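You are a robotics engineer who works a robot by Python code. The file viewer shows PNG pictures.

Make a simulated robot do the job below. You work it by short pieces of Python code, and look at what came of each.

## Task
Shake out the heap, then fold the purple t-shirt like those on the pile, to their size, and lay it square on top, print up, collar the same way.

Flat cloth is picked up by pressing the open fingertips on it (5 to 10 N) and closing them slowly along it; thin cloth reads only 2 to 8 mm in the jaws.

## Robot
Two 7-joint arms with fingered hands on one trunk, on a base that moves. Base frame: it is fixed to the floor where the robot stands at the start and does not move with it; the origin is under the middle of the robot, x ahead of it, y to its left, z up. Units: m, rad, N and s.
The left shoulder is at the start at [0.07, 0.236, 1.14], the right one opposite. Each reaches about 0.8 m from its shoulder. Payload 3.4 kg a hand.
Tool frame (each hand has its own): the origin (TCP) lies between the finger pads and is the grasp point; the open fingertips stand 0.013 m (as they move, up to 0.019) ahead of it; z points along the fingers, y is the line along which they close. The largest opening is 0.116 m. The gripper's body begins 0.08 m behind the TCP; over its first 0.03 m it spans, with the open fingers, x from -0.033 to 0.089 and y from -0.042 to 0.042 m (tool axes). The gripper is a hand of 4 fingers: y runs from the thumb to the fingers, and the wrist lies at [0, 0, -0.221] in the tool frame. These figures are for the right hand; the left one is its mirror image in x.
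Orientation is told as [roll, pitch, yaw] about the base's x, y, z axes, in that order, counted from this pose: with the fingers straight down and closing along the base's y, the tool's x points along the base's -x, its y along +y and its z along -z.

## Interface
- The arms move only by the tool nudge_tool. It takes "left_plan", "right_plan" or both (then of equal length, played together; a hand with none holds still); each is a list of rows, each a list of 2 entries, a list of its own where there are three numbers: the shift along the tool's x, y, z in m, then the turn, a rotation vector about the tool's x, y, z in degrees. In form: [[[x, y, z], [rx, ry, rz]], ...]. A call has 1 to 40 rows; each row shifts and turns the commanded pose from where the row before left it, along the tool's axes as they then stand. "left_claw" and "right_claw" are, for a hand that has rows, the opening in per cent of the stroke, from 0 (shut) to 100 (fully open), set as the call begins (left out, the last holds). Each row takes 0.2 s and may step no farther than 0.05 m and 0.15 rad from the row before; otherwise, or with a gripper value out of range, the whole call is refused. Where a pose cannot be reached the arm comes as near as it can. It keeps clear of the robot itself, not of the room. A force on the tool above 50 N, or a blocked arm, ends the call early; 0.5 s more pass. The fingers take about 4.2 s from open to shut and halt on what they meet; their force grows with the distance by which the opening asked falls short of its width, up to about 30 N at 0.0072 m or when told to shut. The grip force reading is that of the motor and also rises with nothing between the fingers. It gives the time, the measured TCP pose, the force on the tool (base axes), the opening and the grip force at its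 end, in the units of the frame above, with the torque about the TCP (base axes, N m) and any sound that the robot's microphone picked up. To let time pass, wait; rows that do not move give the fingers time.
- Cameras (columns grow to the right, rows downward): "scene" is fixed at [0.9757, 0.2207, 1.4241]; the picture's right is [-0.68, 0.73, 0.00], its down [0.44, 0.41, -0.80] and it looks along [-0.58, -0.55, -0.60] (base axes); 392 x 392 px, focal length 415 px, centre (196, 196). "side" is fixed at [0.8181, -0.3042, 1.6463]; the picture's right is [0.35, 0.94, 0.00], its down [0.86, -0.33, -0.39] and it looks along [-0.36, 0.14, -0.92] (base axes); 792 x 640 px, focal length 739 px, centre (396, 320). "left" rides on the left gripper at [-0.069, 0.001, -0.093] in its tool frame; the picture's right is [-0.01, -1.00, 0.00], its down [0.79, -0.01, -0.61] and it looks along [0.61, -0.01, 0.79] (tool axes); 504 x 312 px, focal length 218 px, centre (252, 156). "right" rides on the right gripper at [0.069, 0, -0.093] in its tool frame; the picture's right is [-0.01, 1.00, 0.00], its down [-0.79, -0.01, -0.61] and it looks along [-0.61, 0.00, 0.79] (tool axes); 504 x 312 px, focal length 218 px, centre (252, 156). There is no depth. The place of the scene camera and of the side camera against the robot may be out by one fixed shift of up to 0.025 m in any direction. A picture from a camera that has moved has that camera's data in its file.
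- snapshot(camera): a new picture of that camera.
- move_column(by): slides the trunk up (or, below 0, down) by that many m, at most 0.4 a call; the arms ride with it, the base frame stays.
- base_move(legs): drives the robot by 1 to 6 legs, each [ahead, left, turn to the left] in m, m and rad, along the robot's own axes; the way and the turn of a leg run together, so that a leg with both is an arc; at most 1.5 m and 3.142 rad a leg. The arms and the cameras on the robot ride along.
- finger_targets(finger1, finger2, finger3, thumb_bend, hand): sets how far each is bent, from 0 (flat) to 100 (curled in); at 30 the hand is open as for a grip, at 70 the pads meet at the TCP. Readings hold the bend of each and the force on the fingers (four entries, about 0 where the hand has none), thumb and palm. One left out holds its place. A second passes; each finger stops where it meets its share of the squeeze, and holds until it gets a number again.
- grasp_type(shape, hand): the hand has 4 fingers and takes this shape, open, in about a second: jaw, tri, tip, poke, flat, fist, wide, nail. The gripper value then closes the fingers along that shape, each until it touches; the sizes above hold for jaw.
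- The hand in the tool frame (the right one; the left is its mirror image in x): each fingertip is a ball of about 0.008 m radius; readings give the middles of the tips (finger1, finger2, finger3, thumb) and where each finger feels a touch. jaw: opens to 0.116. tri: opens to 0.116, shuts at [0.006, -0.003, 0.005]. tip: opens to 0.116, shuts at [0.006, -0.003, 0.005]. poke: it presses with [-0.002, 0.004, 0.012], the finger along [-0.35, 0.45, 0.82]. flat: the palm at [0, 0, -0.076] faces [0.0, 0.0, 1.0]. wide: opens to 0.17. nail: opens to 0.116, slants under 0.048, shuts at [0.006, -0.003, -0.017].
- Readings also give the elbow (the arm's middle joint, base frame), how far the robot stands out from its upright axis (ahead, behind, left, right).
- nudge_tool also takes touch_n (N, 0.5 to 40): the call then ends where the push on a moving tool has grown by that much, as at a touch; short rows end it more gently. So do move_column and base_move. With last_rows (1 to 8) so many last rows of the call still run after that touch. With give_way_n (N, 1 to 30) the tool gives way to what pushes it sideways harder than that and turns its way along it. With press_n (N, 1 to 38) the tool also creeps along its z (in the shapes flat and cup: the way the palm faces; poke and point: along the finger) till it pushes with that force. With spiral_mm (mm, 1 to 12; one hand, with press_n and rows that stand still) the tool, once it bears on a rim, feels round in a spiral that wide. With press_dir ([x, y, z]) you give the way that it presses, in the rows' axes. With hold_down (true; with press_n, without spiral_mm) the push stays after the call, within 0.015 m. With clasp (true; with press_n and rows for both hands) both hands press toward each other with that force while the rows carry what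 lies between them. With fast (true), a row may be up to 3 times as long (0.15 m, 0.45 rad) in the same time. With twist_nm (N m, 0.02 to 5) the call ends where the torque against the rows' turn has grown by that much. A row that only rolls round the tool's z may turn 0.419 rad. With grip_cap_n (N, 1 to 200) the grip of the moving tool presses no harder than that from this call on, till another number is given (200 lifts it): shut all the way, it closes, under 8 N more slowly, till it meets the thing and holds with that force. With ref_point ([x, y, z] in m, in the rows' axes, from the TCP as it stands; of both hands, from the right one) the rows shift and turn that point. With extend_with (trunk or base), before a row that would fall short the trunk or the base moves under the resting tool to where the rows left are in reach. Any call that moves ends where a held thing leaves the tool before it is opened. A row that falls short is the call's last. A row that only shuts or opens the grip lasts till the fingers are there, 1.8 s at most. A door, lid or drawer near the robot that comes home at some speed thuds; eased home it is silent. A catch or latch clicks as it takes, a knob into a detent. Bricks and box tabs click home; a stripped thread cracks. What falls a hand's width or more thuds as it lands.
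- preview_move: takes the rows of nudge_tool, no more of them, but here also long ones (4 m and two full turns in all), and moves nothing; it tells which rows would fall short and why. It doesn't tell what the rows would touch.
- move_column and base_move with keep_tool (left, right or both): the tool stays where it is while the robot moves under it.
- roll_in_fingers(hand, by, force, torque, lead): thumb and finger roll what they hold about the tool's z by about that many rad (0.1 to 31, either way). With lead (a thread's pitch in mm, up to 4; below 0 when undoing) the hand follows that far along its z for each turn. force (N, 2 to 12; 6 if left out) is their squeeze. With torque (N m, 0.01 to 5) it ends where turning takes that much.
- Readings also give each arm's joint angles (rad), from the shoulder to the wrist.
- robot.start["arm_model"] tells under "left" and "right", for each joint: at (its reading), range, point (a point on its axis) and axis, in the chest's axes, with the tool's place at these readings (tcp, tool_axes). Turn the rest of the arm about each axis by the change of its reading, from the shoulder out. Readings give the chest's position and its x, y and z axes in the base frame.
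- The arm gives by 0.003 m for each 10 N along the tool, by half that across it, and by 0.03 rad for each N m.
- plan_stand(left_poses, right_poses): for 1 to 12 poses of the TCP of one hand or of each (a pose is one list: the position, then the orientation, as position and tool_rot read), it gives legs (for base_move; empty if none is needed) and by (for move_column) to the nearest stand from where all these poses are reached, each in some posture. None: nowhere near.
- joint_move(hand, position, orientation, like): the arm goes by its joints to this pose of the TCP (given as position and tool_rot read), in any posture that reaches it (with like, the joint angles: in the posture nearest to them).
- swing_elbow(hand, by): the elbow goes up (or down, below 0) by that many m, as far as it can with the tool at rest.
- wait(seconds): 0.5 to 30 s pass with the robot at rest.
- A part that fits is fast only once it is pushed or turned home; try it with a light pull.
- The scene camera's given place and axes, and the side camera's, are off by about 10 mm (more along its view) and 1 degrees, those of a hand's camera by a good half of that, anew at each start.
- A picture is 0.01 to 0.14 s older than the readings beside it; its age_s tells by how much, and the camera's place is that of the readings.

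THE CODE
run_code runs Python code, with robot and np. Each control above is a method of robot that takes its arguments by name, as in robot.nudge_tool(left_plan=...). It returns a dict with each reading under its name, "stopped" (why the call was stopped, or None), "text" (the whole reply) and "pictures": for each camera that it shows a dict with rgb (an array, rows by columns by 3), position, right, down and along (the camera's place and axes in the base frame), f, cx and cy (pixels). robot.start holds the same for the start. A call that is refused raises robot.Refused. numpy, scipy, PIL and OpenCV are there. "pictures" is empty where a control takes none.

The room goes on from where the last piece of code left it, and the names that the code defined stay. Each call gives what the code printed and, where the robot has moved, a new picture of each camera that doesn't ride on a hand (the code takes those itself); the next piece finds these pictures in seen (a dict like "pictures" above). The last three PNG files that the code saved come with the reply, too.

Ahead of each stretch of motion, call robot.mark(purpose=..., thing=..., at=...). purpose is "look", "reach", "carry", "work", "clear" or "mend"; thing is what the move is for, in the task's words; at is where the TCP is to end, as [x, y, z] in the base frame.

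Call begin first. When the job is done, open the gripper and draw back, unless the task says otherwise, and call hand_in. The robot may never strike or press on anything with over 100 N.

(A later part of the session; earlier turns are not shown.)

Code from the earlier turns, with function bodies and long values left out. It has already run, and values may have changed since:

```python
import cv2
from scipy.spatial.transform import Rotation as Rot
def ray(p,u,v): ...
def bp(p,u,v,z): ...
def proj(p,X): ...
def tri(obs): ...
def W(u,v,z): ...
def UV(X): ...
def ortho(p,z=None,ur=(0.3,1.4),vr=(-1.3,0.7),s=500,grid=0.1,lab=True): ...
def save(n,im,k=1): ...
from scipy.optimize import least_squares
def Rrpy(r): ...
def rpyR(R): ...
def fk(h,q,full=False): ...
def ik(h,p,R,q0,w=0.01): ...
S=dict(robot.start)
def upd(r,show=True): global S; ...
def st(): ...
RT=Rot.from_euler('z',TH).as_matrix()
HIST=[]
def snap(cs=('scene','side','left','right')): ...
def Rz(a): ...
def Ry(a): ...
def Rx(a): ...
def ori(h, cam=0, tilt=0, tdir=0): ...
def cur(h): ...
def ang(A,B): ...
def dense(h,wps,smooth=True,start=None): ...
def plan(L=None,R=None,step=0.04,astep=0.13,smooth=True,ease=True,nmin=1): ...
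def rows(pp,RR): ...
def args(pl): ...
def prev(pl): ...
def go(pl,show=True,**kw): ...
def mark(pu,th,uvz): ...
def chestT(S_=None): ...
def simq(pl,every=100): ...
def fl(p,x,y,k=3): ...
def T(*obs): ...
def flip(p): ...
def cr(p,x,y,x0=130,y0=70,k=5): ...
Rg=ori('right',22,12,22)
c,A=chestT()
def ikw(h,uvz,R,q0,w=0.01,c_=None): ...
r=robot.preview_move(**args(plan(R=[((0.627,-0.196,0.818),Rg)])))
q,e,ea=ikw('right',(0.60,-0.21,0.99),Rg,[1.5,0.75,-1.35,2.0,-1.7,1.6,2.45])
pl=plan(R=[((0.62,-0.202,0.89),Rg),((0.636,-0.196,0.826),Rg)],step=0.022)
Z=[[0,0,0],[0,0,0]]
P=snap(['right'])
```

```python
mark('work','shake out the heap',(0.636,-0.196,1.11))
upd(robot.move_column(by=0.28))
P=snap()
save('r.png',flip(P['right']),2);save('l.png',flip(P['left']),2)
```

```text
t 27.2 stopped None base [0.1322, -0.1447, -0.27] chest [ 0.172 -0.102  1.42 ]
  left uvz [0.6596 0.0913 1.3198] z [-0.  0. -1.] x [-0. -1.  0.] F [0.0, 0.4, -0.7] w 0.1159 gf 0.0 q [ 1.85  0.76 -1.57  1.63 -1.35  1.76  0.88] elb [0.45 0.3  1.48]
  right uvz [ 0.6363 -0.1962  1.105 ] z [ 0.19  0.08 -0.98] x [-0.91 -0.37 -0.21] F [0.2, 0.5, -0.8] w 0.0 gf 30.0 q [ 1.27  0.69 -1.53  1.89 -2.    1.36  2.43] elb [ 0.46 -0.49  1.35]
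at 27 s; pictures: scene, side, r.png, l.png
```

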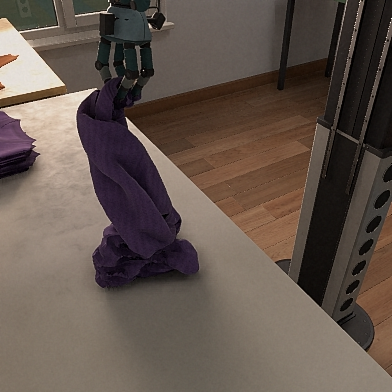

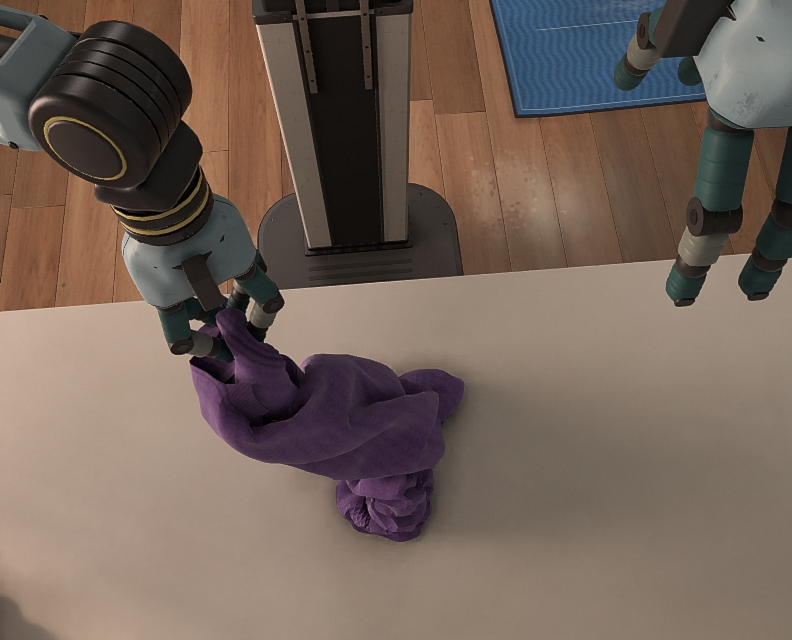

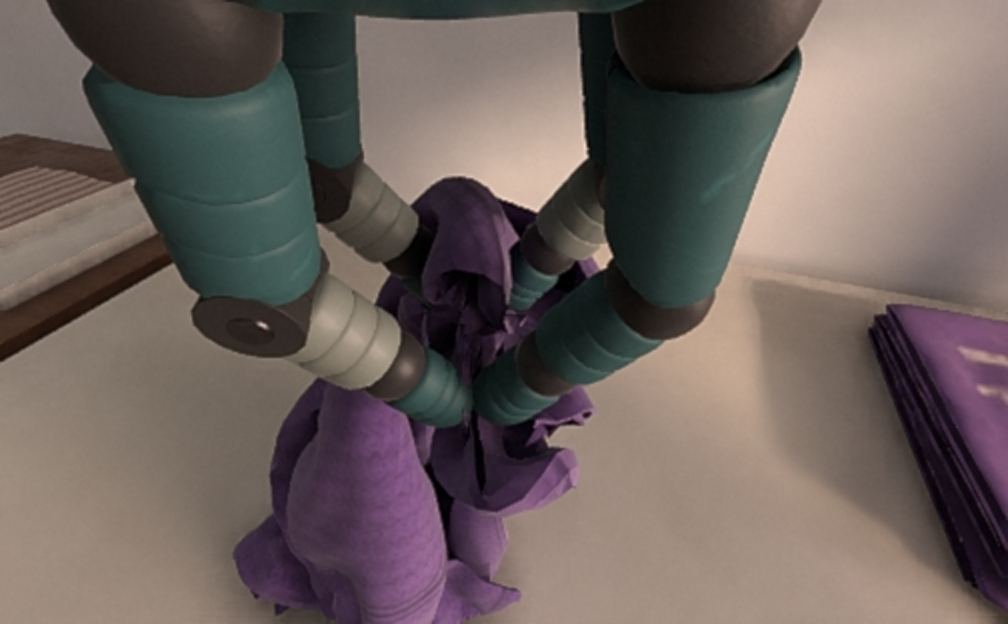

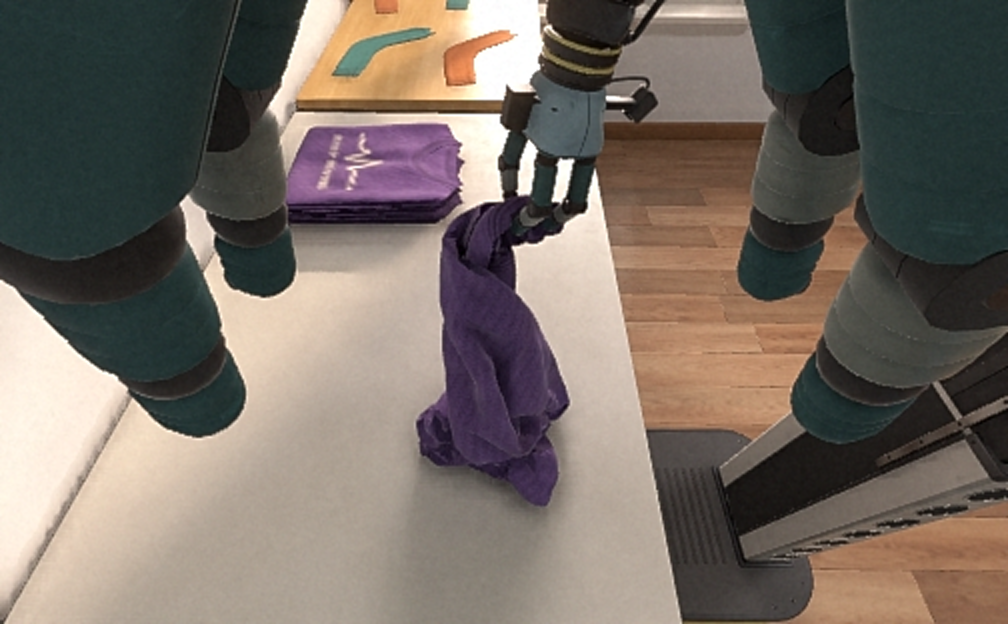

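```python
pl=plan(R=[((0.66,-0.16,1.40),ori('right',110,35,0)),((0.68,-0.15,1.73),ori('right',180,80,0))],
        L=[((0.58,0.17,1.33),ori('left',-75,25,-75)),((0.52,0.22,1.36),ori('left',-60,50,-60))],step=0.035)
prev(pl);simq(pl,6)
```

```text
rows 25
every row is in reach
left fingertips at the last pose, as now bent (base frame): [[0.493, 0.061, 1.342], [0.499, 0.037, 1.371], [0.627, 0.069, 1.372], [0.621, 0.093, 1.343]]
right fingertips at the last pose, as now bent (base frame): [[0.617, -0.342, 1.749], [0.611, -0.341, 1.711], [0.616, -0.323, 1.711], [0.621, -0.327, 1.748]]
left 6 [ 1.74  1.02 -1.41  1.81 -1.31  1.7   0.94] 0.0
left 12 [ 1.69  1.36 -1.33  1.99 -1.16  1.57  0.92] 0.0
left 18 [ 1.67  1.72 -1.33  2.12 -0.98  1.38  0.83] 0.0
left 24 [ 1.72  1.98 -1.39  2.19 -0.81  1.28  0.73] 0.0
left end [ 1.73  2.01 -1.4   2.2  -0.79  1.27  0.72] maxerr 0.0
right 6 [ 1.4   0.57 -1.39  1.95 -2.01  1.66  1.93] 0.0
right 12 [ 1.72  0.51 -1.3   1.95 -1.9   1.78  1.17] 0.0
right 18 [ 2.11  0.38 -1.31  1.78 -1.99  1.86  0.39] 0.0
right 24 [ 2.32  0.37 -1.29  1.59 -2.14  1.64 -0.37] 0.0
right end [ 2.35  0.37 -1.28  1.55 -2.15  1.59 -0.48] maxerr 0.0
at 28 s; pictures: scene, side
```

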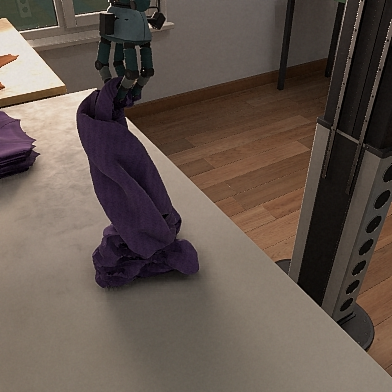

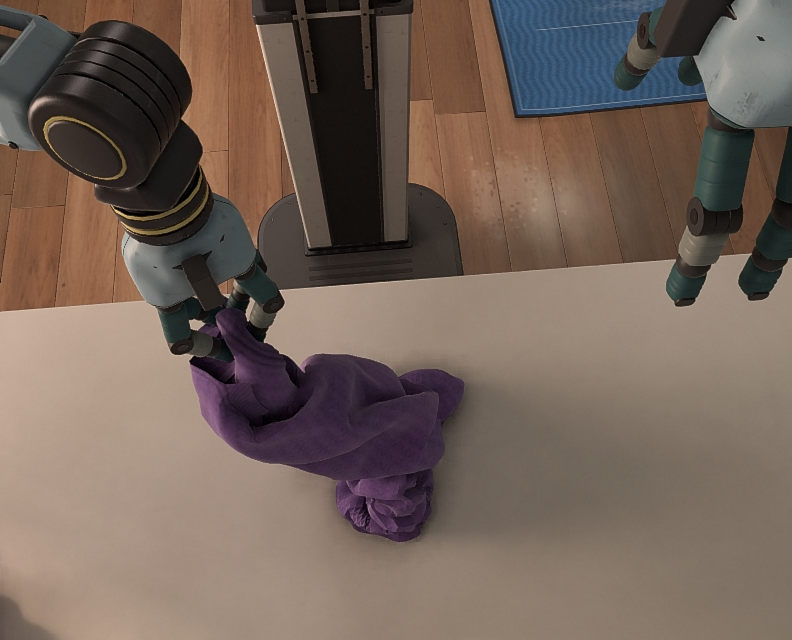

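```python
pl=plan(R=[((0.66,-0.16,1.40),ori('right',110,35,0)),((0.68,-0.15,1.73),ori('right',180,80,0))],
        L=[((0.62,0.15,1.30),ori('left',-75,25,-75)),((0.58,0.20,1.28),ori('left',-65,50,-65))],step=0.035)
simq(pl)
mark('work','shake out the heap',(0.68,-0.15,1.73))
go(pl)
P=snap()
save('r.png',P['right']['rgb'],2);save('l.png',flip(P['left']),3)
```

```text
left end [ 1.61  1.78 -1.6   2.06 -0.85  1.06  0.52] maxerr 0.0
right end [ 2.35  0.37 -1.28  1.55 -2.15  1.59 -0.48] maxerr 0.0
t 34.6 stopped None base [0.1322, -0.1447, -0.27] chest [ 0.17 -0.1   1.42]
  left uvz [0.5789 0.1991 1.2808] z [ 0.33 -0.69 -0.64] x [ 0.27 -0.58  0.77] F [0.7, -0.6, -0.8] w 0.1159 gf 0.0 q [ 1.58  1.79 -1.56  2.08 -0.84  1.04  0.52] elb [0.2  0.41 1.42]
  right uvz [ 0.6776 -0.1499  1.7312] z [ 0.98 -0.01 -0.17] x [0.17 0.   0.98] F [2.0, 0.4, -2.0] w 0.0 gf 30.0 q [ 2.47  0.39 -1.43  1.55 -2.03  1.52 -0.43] elb [ 0.4  -0.41  1.63]
at 35 s; pictures: scene, side, r.png, l.png
```

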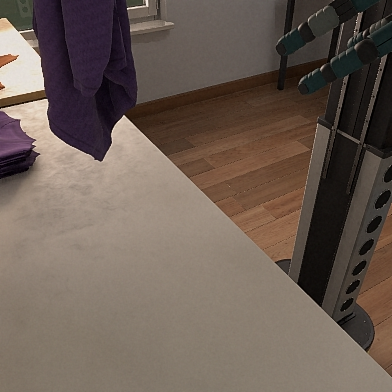

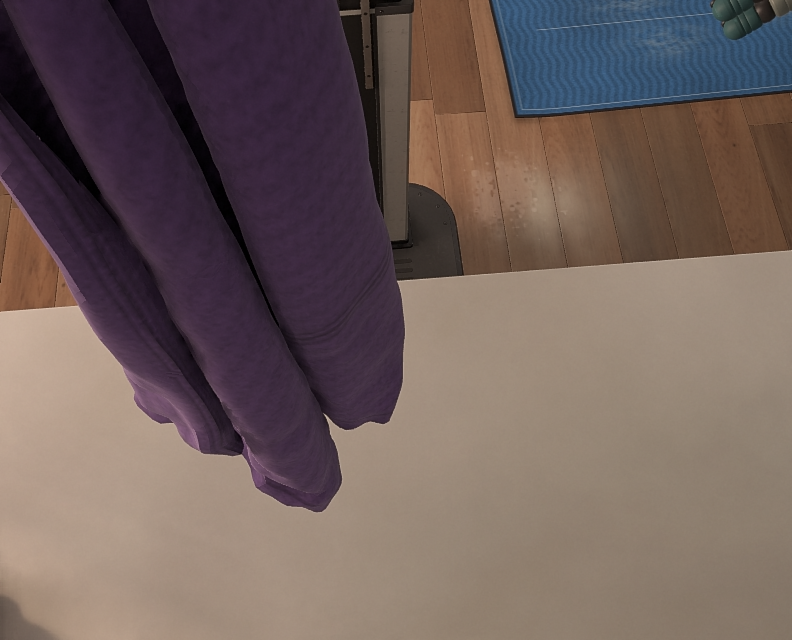

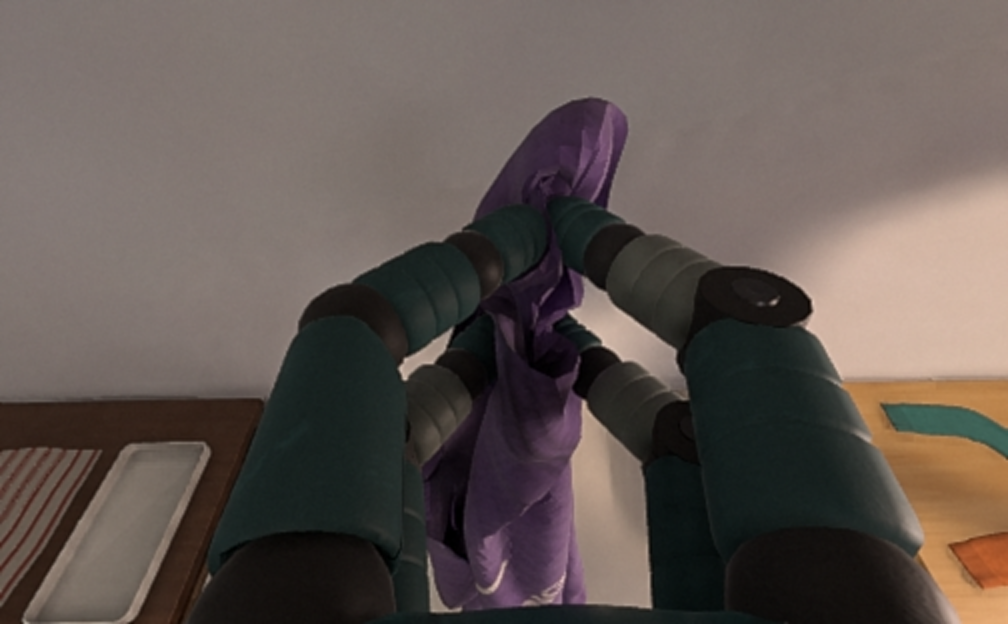

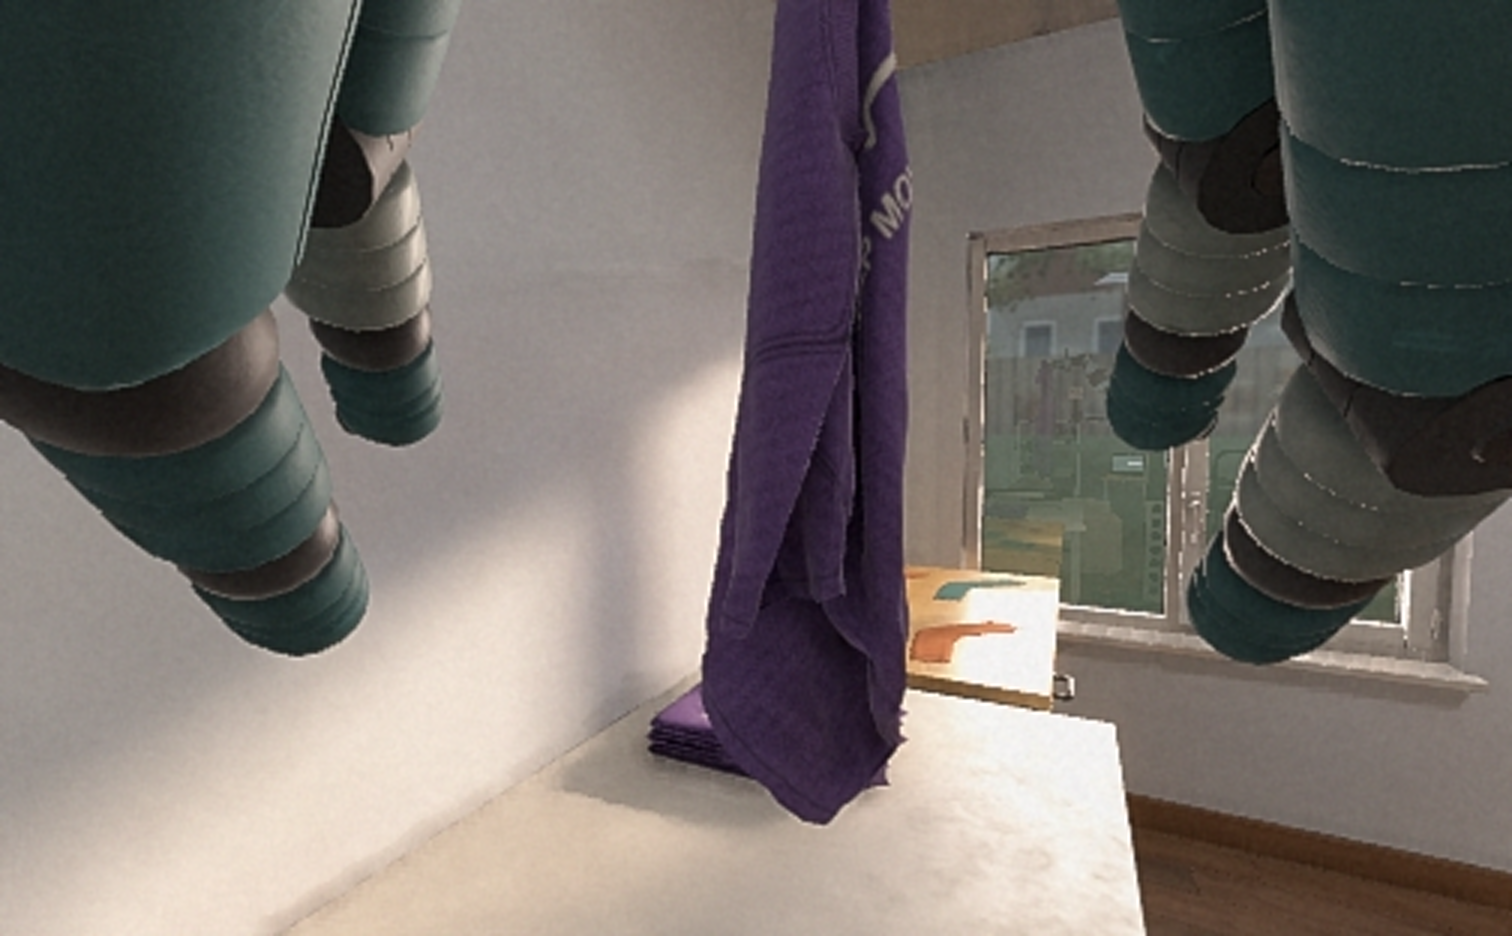

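```python
P=snap()
def enh(im,g=0.6): return (255*(im/255.)**g).clip(0,255).astype(np.uint8)
save('l.png',enh(flip(P['left'])[0:290,215:325].copy()),4)
save('s.png',enh(P['side']['rgb'][0:530,0:430].copy()),2)
save('sc.png',enh(P['scene']['rgb'][0:170,20:150].copy()),6)
T(fl(P['left'],820,823),(P['scene'],100,161))
T(fl(P['left'],820,823),(P['side'],320,512))
T(fl(P['left'],735,637),(P['scene'],88,96))
T(fl(P['left'],735,637),(P['side'],345,430))
T(fl(P['left'],735,637),(P['side'],388,422))
T(fl(P['left'],848,340),(P['side'],392,262))
T(fl(P['left'],755,355),(P['side'],350,315))
```

```text
[ 0.695 -0.165  1.004] [array([-0.9,  5.2]), array([1.8, 5.6])]
[ 0.732 -0.145  0.986] [array([17.3, -2.9]), array([-22. , -40.6])]
[ 0.723 -0.078  1.169] [array([-1.6,  5.8]), array([1.3, 8.2])]
[ 0.738 -0.094  1.15 ] [array([ 1.3, -0.3]), array([-2.4, -3.4])]
[ 0.731 -0.067  1.157] [array([ 4.5, -1.1]), array([ -7.6, -11. ])]
[ 0.675 -0.063  1.333] [array([15.6, -8.1]), array([-17.5, -60.1])]
[ 0.726 -0.082  1.339] [array([ 5.1, -2.1]), array([-10.2, -21.6])]
at 36 s; pictures: l.png, s.png, sc.png
```

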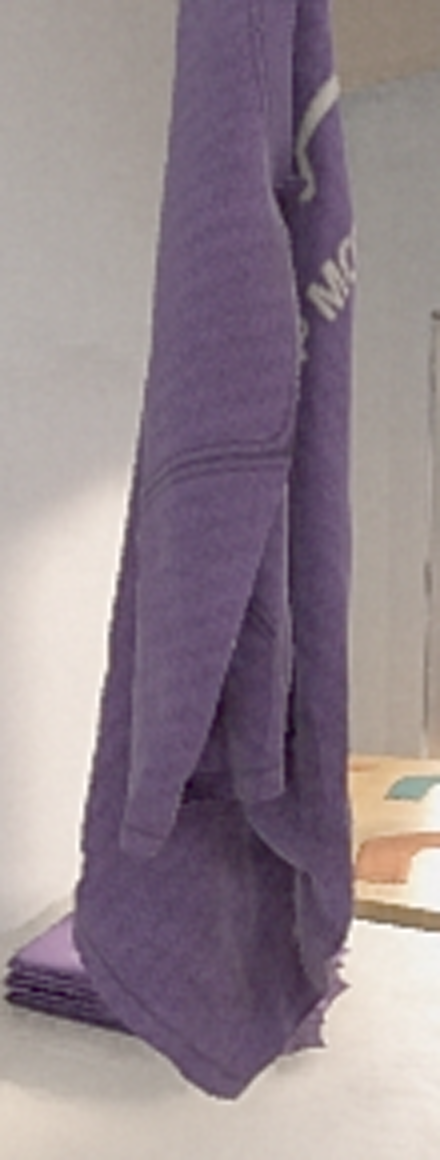

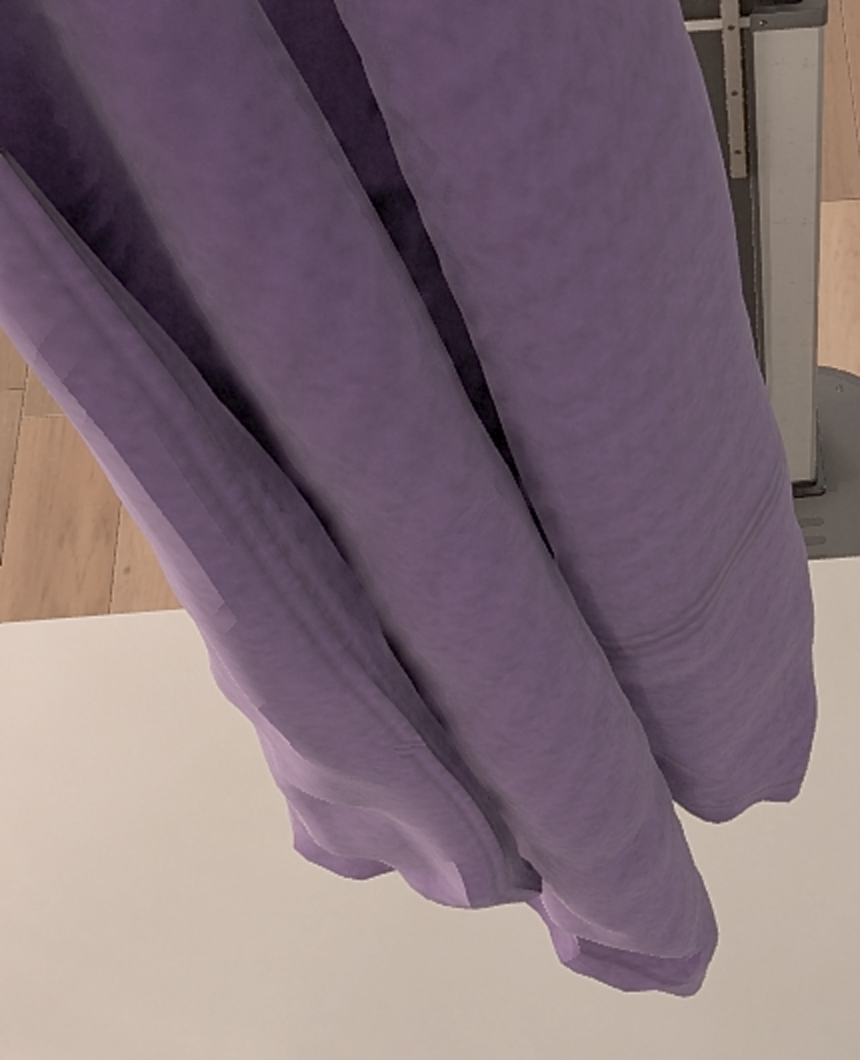

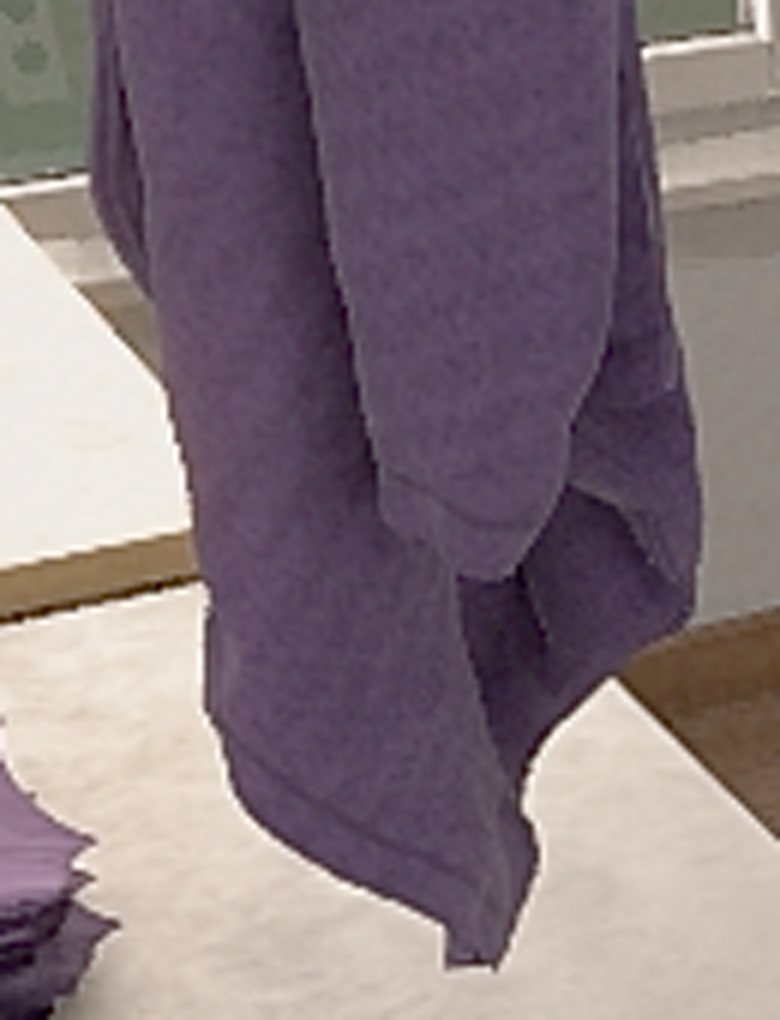

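```python
pl=plan(R=[((0.76,-0.25,1.65),ori('right',135,70,-45))],
        L=[((0.68,-0.075,1.30),ori('left',-45,68,-45))],step=0.022,astep=0.06)
prev(pl);simq(pl)
```

```text
rows 14
every row is in reach
left fingertips at the last pose, as now bent (base frame): [[0.574, -0.288, 1.28], [0.581, -0.301, 1.315], [0.697, -0.237, 1.315], [0.69, -0.224, 1.28]]
right fingertips at the last pose, as now bent (base frame): [[0.662, -0.464, 1.666], [0.656, -0.452, 1.63], [0.671, -0.443, 1.63], [0.671, -0.456, 1.666]]
left end [ 1.31  0.97 -1.42  2.22 -2.52  0.61  2.44] maxerr 0.0
right end [ 2.39  0.06 -1.81  0.98 -2.07  1.83 -0.24] maxerr 0.0
at 36 s; pictures: scene, side
```

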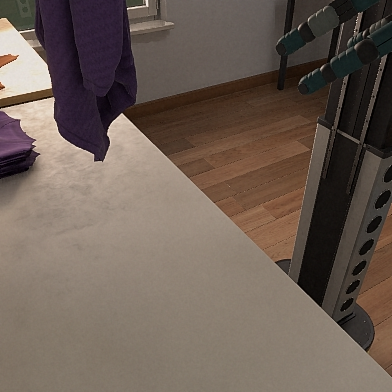

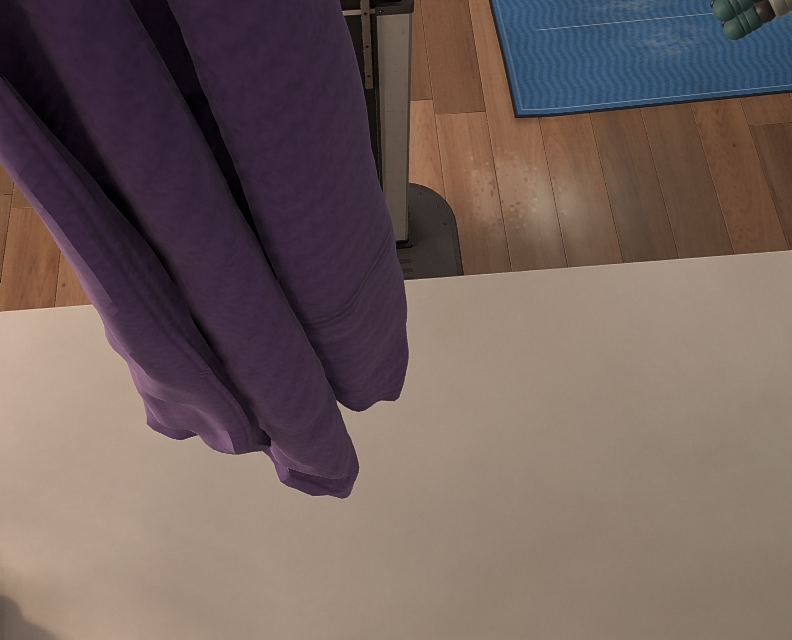

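```python
mark('reach','the t-shirt\'s free shoulder',(0.68,-0.075,1.30))
go(pl,left_claw=60)
upd(robot.wait(seconds=1.5),False)
P=snap()
save('r.png',enh(P['right']['rgb']),2);save('l.png',enh(flip(P['left'])),3)
```

```text
t 40.2 stopped None base [0.1322, -0.1447, -0.27] chest [ 0.172 -0.101  1.42 ]
  left uvz [ 0.6801 -0.0752  1.2987] z [ 0.65 -0.66 -0.37] x [ 0.27 -0.26  0.93] F [0.3, -0.8, -1.8] w 0.0691 gf 0.0 q [ 1.36  0.99 -1.48  2.24 -2.53  0.58  2.48] elb [0.41 0.35 1.39]
  right uvz [ 0.7628 -0.2493  1.6495] z [ 0.67 -0.66 -0.34] x [ 0.24 -0.24  0.94] F [0.3, 1.4, -1.9] w 0.0 gf 30.1 q [ 2.35  0.07 -1.73  1.   -2.14  1.86 -0.25] elb [ 0.44 -0.33  1.61]
at 42 s; pictures: scene, side, r.png, l.png
```

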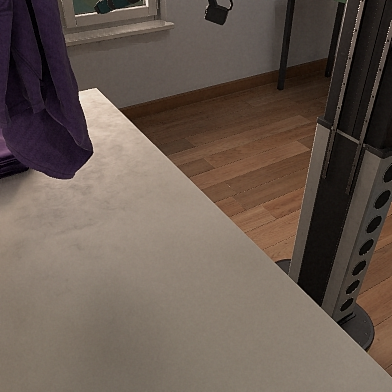

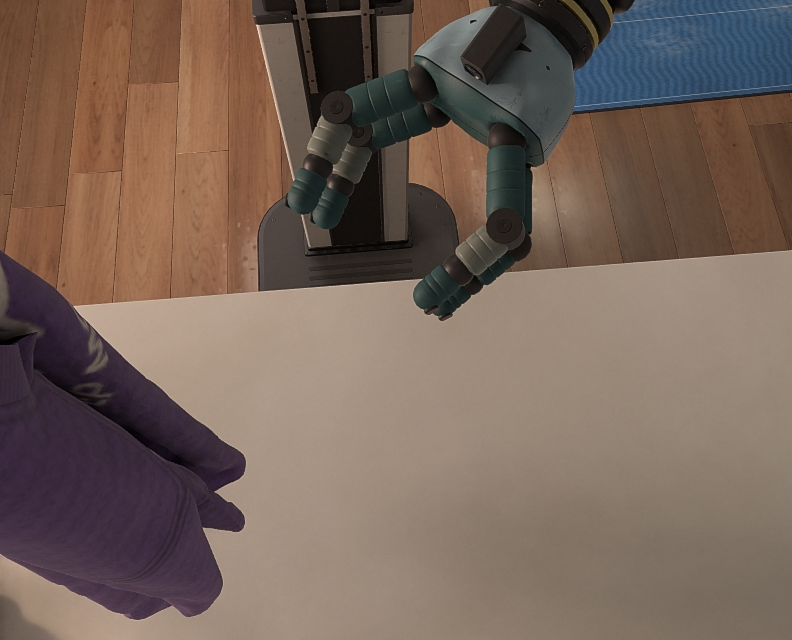

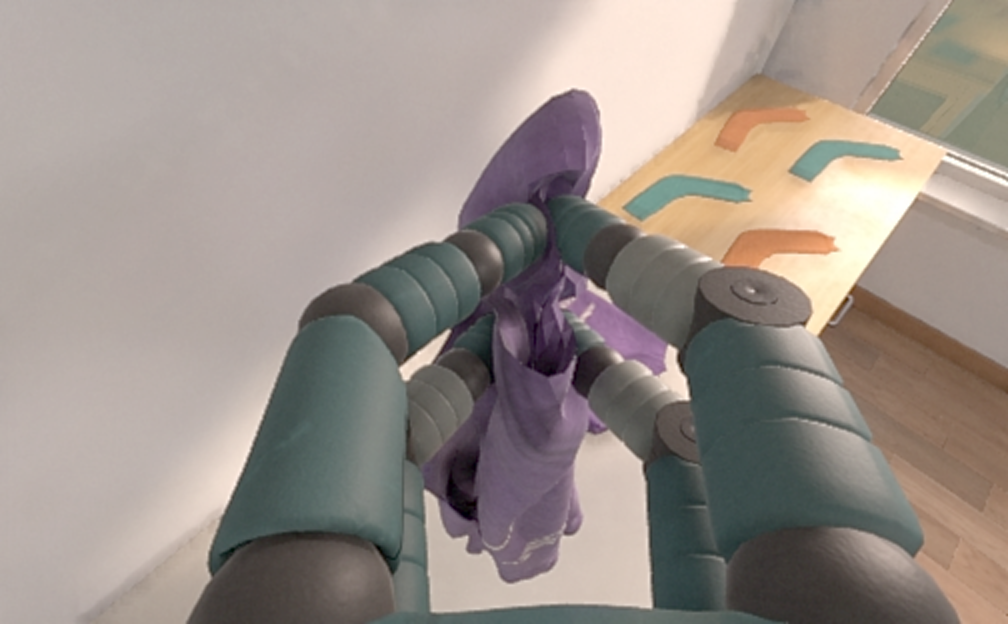

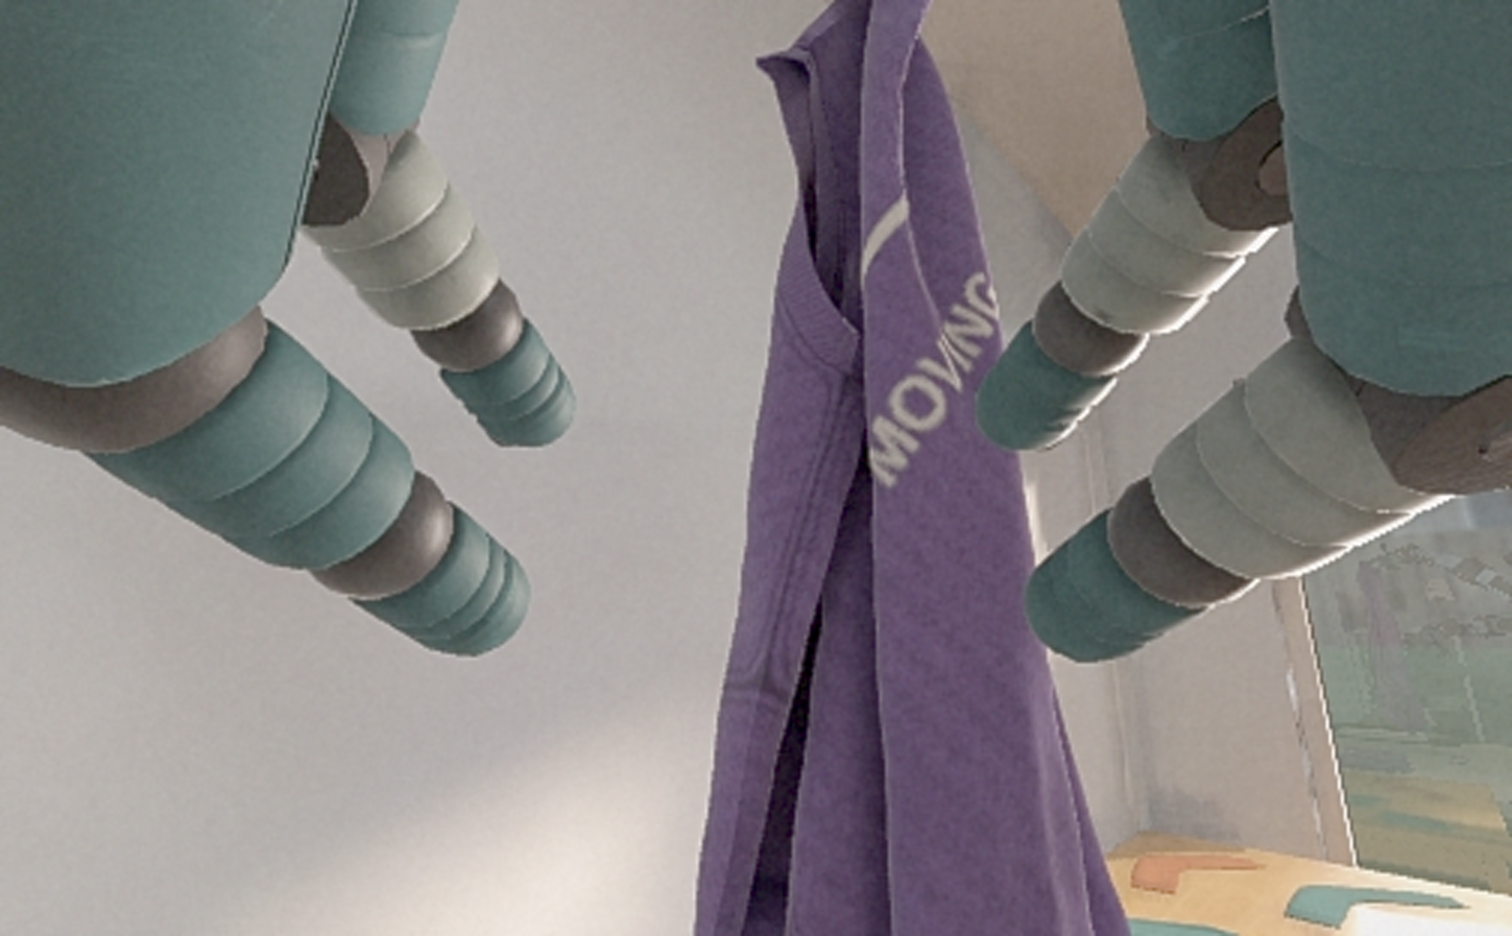

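```python
def tips(S_,h):
    R=Rrpy(S_[h+'_tool_rot']);return np.array(S_[h+'_position'])+np.array(S_[h+'_fingertips'])@R.T
tiles=[];meta=[]
for i,(S_,Ps) in enumerate(HIST):
    if 'side' not in Ps: continue
    p=Ps['side']
    for h in ['left','right']:
        for j,X in enumerate(tips(S_,h)):
            q=proj(p,X)
            if (X-p['position'])@p['along']>0.1 and 30<q[0]<762 and 30<q[1]<610 and not any(np.linalg.norm(X-m[3])<0.005 for m in meta):
                x0,y0=int(q[0])-30,int(q[1])-30
                t=cv2.resize(enh(p['rgb'][y0:y0+60,x0:x0+60]),None,fx=3,fy=3,interpolation=cv2.INTER_CUBIC)
                rr=0.008*p['f']/((X-p['position'])@p['along'])
                cv2.circle(t,(int((q[0]-x0)*3),int((q[1]-y0)*3)),int(rr*3),(255,0,0),1)
                cv2.putText(t,str(len(meta)),(3,14),0,0.5,(255,255,0),1)
                tiles.append(t);meta.append((i,h,j,X,x0,y0))
while len(tiles)%7: tiles.append(np.zeros_like(tiles[0]))
save('t.png',np.vstack([np.hstack(tiles[i:i+7]) for i in range(0,len(tiles),7)]))
print([(k,m[0],m[1][0],m[2]) for k,m in enumerate(meta)])
```

```text
[(0, 0, 'l', 0), (1, 0, 'l', 1), (2, 0, 'l', 2), (3, 0, 'l', 3), (4, 0, 'r', 0), (5, 0, 'r', 1), (6, 0, 'r', 2), (7, 0, 'r', 3), (8, 1, 'l', 0), (9, 1, 'l', 1), (10, 1, 'l', 2), (11, 1, 'l', 3), (12, 1, 'r', 0), (13, 1, 'r', 1), (14, 2, 'l', 0), (15, 2, 'l', 1), (16, 2, 'l', 2), (17, 2, 'l', 3), (18, 3, 'r', 0), (19, 3, 'r', 1), (20, 3, 'r', 2), (21, 3, 'r', 3), (22, 8, 'l', 0), (23, 8, 'l', 1), (24, 8, 'l', 2), (25, 8, 'l', 3), (26, 8, 'r', 0), (27, 8, 'r', 1), (28, 8, 'r', 2), (29, 8, 'r', 3), (30, 11, 'l', 0), (31, 11, 'l', 1), (32, 11, 'l', 2), (33, 11, 'l', 3)]
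at 42 s; pictures: t.png
```

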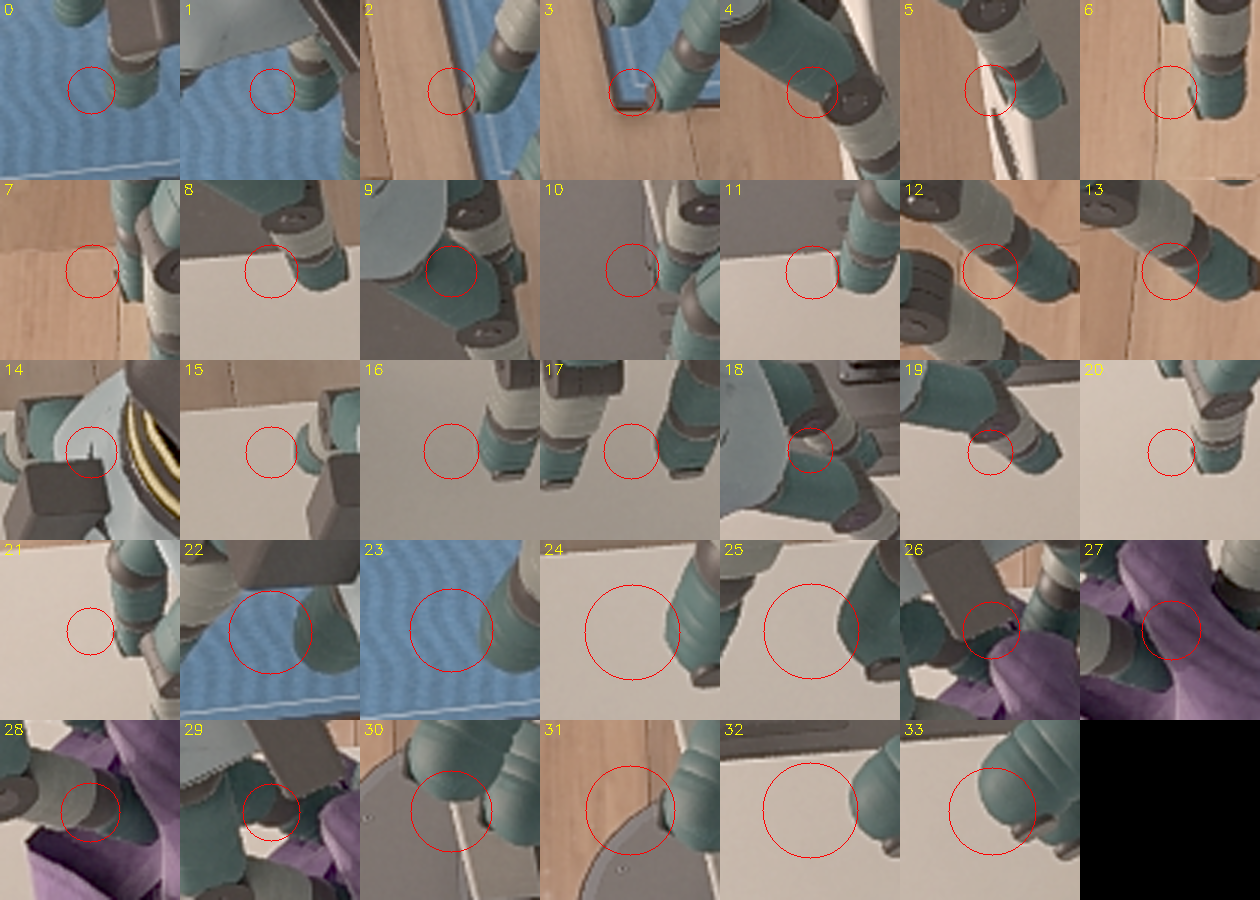

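```python
obsS={0:(133,86),1:(311,87),2:(491,89),3:(672,87),5:(1038,93),6:(1221,94),8:(321,267),11:(864,268),12:(1048,276),13:(1228,275),16:(507,449),17:(684,448),19:(1035,451),20:(1219,451),21:(138,632),22:(333,632),24:(708,632),25:(885,628),30:(520,805),31:(702,808),32:(895,798)}
def pairs(obs,meta):
    return [(meta[k][3],np.array([meta[k][4]+(x-180*(k%7))/3,meta[k][5]+(y-180*(k//7))/3])) for k,(x,y) in obs.items()]
def adj(p,x):
    R=Rot.from_rotvec(x[3:6]).as_matrix();q=dict(p)
    q['position']=np.array(p['position'])+x[:3]
    for k in ['right','down','along']: q[k]=R@np.array(p[k])
    return q
def fitcam(p,prs):
    def f(x):
        q=adj(p,x);return np.r_[np.concatenate([(proj(q,X)-u)/1.0 for X,u in prs]),x[:3]/0.015,x[3:]/0.017]
    s=least_squares(f,np.zeros(6));print(np.round(s.x,4),np.round(s.fun[:-6],1));return s.x
prS=pairs(obsS,meta);CS=fitcam(HIST[0][1]['side'],prS)
tiles=[];meta2=[]
for i,(S_,Ps) in enumerate(HIST):
    if 'scene' not in Ps: continue
    p=Ps['scene']
    for h in ['left','right']:
        for j,X in enumerate(tips(S_,h)):
            q=proj(p,X)
            if (X-p['position'])@p['along']>0.1 and 30<q[0]<362 and 30<q[1]<362 and not any(np.linalg.norm(X-m[3])<0.005 for m in meta2):
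                x0,y0=int(q[0])-30,int(q[1])-30
                t=cv2.resize(enh(p['rgb'][y0:y0+60,x0:x0+60]),None,fx=3,fy=3,interpolation=cv2.INTER_CUBIC)
                rr=0.008*p['f']/((X-p['position'])@p['along'])
                cv2.circle(t,(int((q[0]-x0)*3),int((q[1]-y0)*3)),int(rr*3),(255,0,0),1)
                cv2.putText(t,str(len(meta2)),(3,14),0,0.5,(255,255,0),1)
                tiles.append(t);meta2.append((i,h,j,X,x0,y0))
while len(tiles)%7: tiles.append(np.zeros_like(tiles[0]))
save('t.png',np.vstack([np.hstack(tiles[i:i+7]) for i in range(0,len(tiles),7)]))
```

```text
[-0.0025 -0.0112  0.0019 -0.0053  0.002  -0.0011] [-0.1  0.4  0.5  0.5  0.8  0.3  1.1  1.2 -0.  -0.5  0.   0.2 -0.4  0.5
 -0.3  1.  -0.8 -0.6 -0.4 -0.7 -1.5 -0.9 -0.6 -0.6  0.2 -0.1  0.4  0.
  0.1 -0.3  0.9 -1.3 -0.1 -2.   0.1 -1.3  0.5  1.6  1.5  0.4 -1.8  2.6]
at 42 s; pictures: t.png
```

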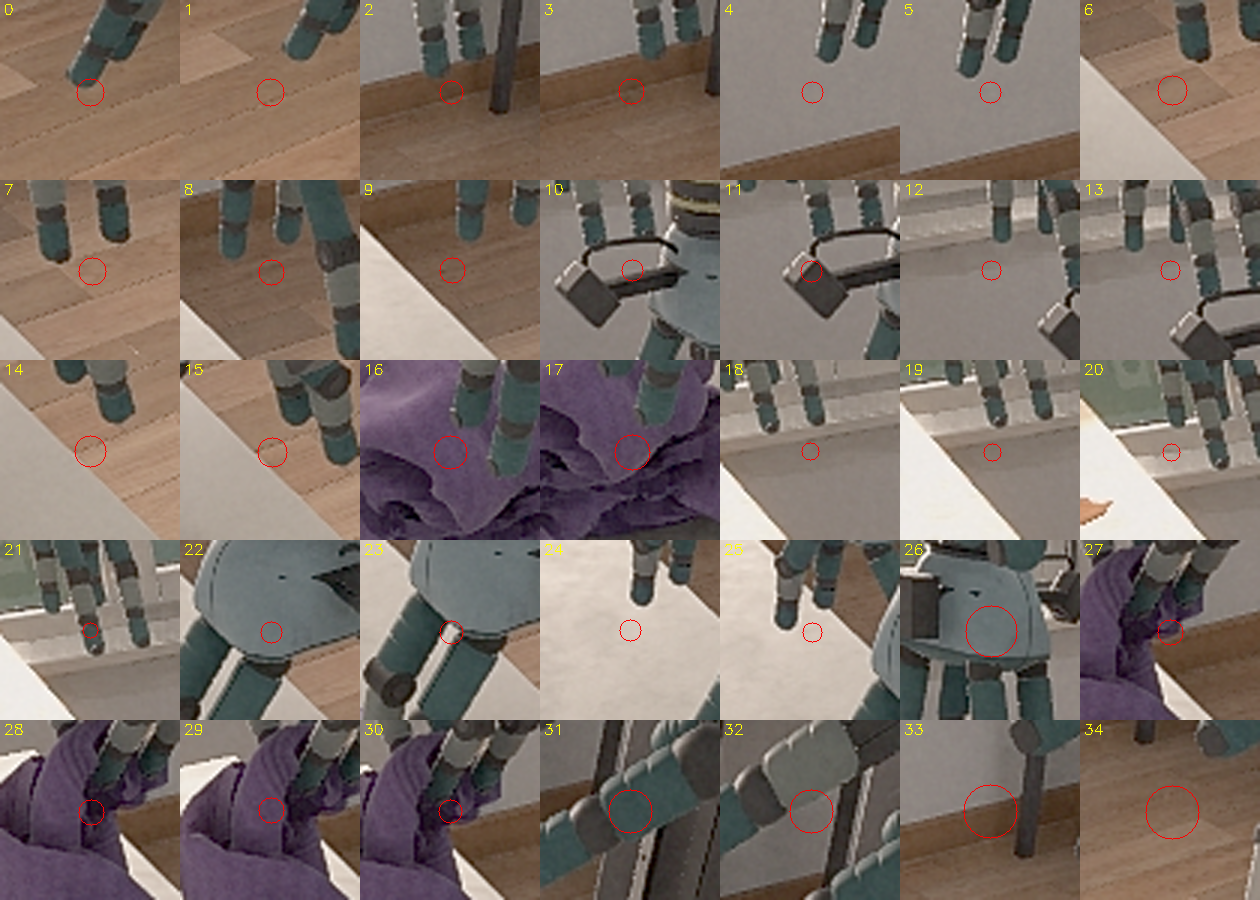

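```python
obsC={1:(298,45),3:(652,48),4:(828,50),5:(1008,51),6:(1195,46),7:(115,226),8:(287,231),9:(471,229),12:(1002,232),14:(117,406),15:(297,408),16:(470,410),17:(653,410),18:(815,415),19:(996,415),20:(1176,416),24:(641,594),25:(825,596),33:(1032,738),34:(1218,738)}
prC=pairs(obsC,meta2);CC=fitcam(HIST[0][1]['scene'],prC)
def fix(c,p): return adj(p,CS) if c=='side' else adj(p,CC) if c=='scene' else p
def snap(cs=('scene','side','left','right')):
    out={}
    for c in cs:
        r=robot.snapshot(camera=c);out[c]=fix(c,r['pictures'][c])
    HIST.append((dict(S),out))
    return out
sd=fix('side',HIST[0][1]['side']);sc=fix('scene',HIST[0][1]['scene'])
for z in [0.78,0.79,0.8,0.81]:
    print(z,[np.round(UV(q)[0],3) for q in [bp(sd,0,311,z),bp(sd,792,251,z),bp(sc,290/3,264/3,z),bp(sc,392,1130/3,z),bp(HIST[1][1]['left'],20,112,z),bp(HIST[1][1]['left'],490,119,z)]])
P=snap()
save('l.png',enh(flip(P['left'])[90:312,200:330].copy()),5)
save('s.png',enh(P['side']['rgb'][300:640,0:280].copy()),3)
```

```text
[ 0.0064 -0.0073 -0.0162  0.005  -0.0142 -0.0019] [-0.4  0.5 -0.2 -0.6 -0.  -0.  -0.6 -0.5 -0.7  0.3 -0.5  0.7  0.2  0.1
 -0.8 -0.  -0.4 -0.4 -0.4  0.5 -0.3  0.4  0.7  0.1  0.9 -0.4  0.6 -0.4
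  0.8  0.2 -0.   0.1  0.8  0.1  0.1  0.1  0.4 -1.1 -0.2  0.6]
0.78 [np.float64(0.449), np.float64(0.454), np.float64(0.451), np.float64(0.448), np.float64(0.453), np.float64(0.45)]
0.79 [np.float64(0.454), np.float64(0.459), np.float64(0.458), np.float64(0.455), np.float64(0.458), np.float64(0.455)]
0.8 [np.float64(0.459), np.float64(0.463), np.float64(0.464), np.float64(0.462), np.float64(0.463), np.float64(0.46)]
0.81 [np.float64(0.464), np.float64(0.468), np.float64(0.471), np.float64(0.469), np.float64(0.468), np.float64(0.465)]
at 44 s; pictures: l.png, s.png
```

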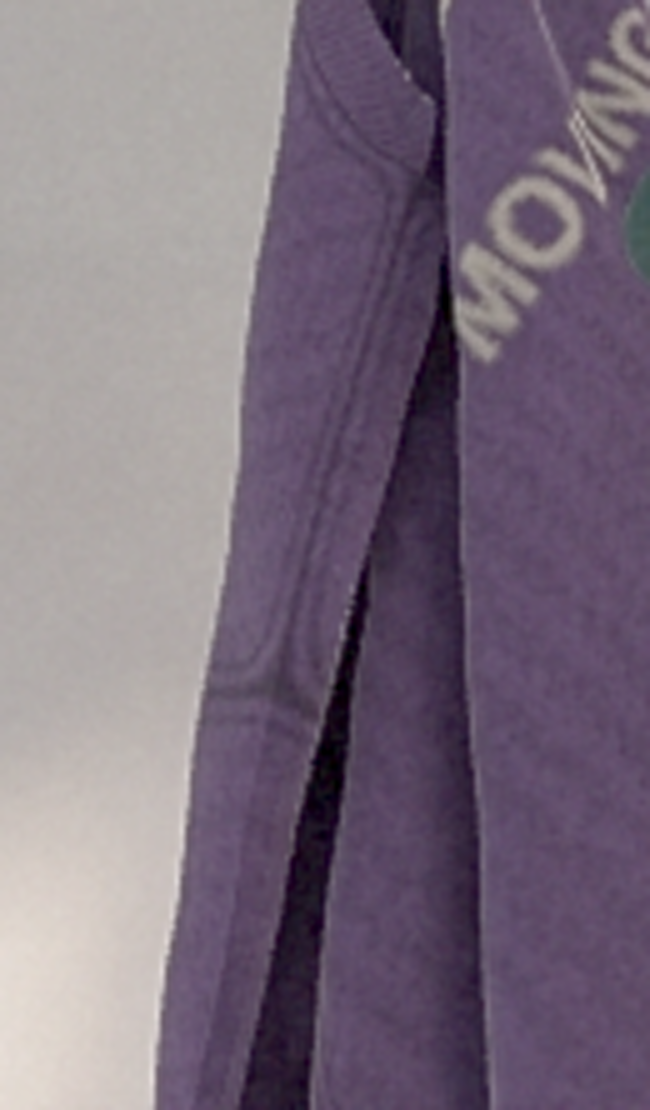

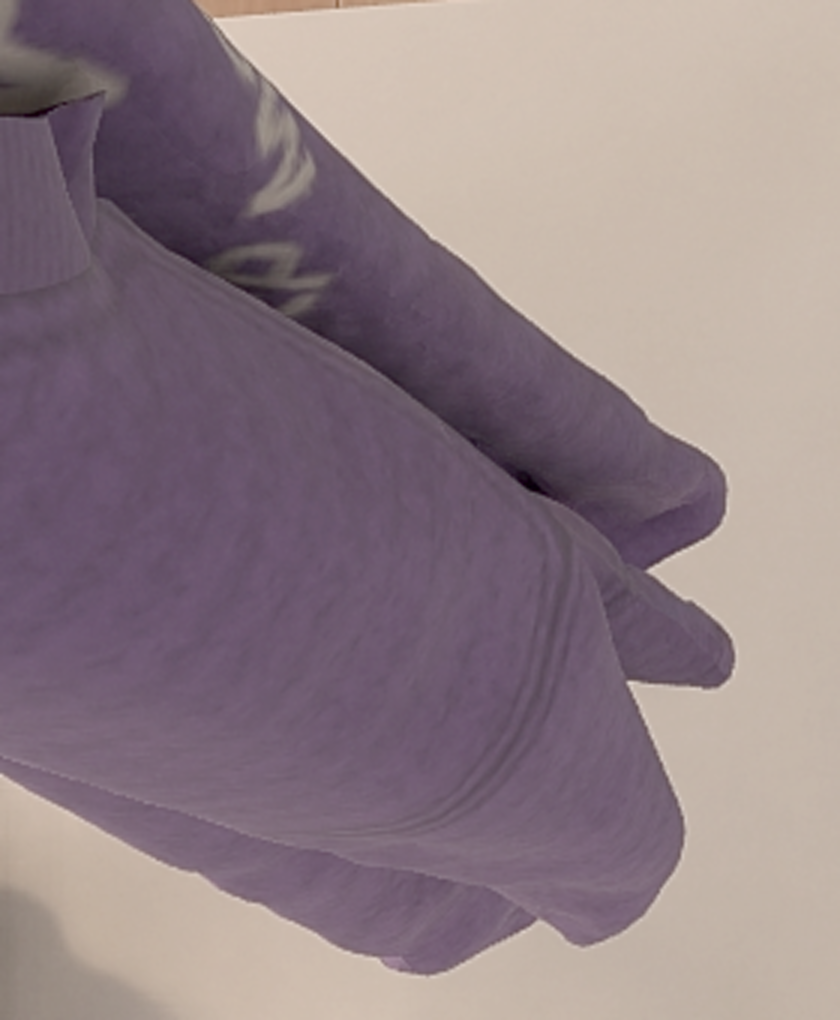

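```python
ZT=0.782
L=P['left'];sd=P['side']
a=T(cr(L,278,688,200,90),(sd,555/3,300+520/3))
b=T(cr(L,415,185,200,90),(sd,95/3,300+255/3))
T(cr(L,432,100,200,90),(sd,48/3,300+115/3))
T(cr(L,490,300,200,90),(sd,285/3,300+150/3))
for x,y in [(555,560),(530,700),(470,790),(400,830)]: print(np.round(UV(bp(sd,x/3,300+y/3,a[2])),3))
Rl=Rrpy(S['left_tool_rot']);print('in tool',Rl.T@(W(*a)-S['left_position']),Rl.T@(W(*b)-S['left_position']))
print(UV(L['position']))
```

```text
[ 0.785 -0.187  1.256] [array([-0.3,  0.1]), array([0.6, 0.5])]
[ 0.769 -0.214  1.382] [array([ 3.2, -2.1]), array([ -6.6, -11.8])]
[ 0.759 -0.211  1.403] [array([ 2.6, -2. ]), array([ -4.9, -10.6])]
[ 0.741 -0.207  1.343] [array([ 3.1, -2. ]), array([-4.6, -8.6])]
[ 0.792 -0.187  1.256]
[ 0.815 -0.19   1.256]
[ 0.829 -0.2    1.256]
[ 0.834 -0.212  1.256]
in tool [0.0184329  0.00390022 0.15752014] [0.1378507  0.03526383 0.11796378]
[0.60120291 0.00362546 1.2695    ]
at 44 s; pictures: none, as the robot has not moved
```

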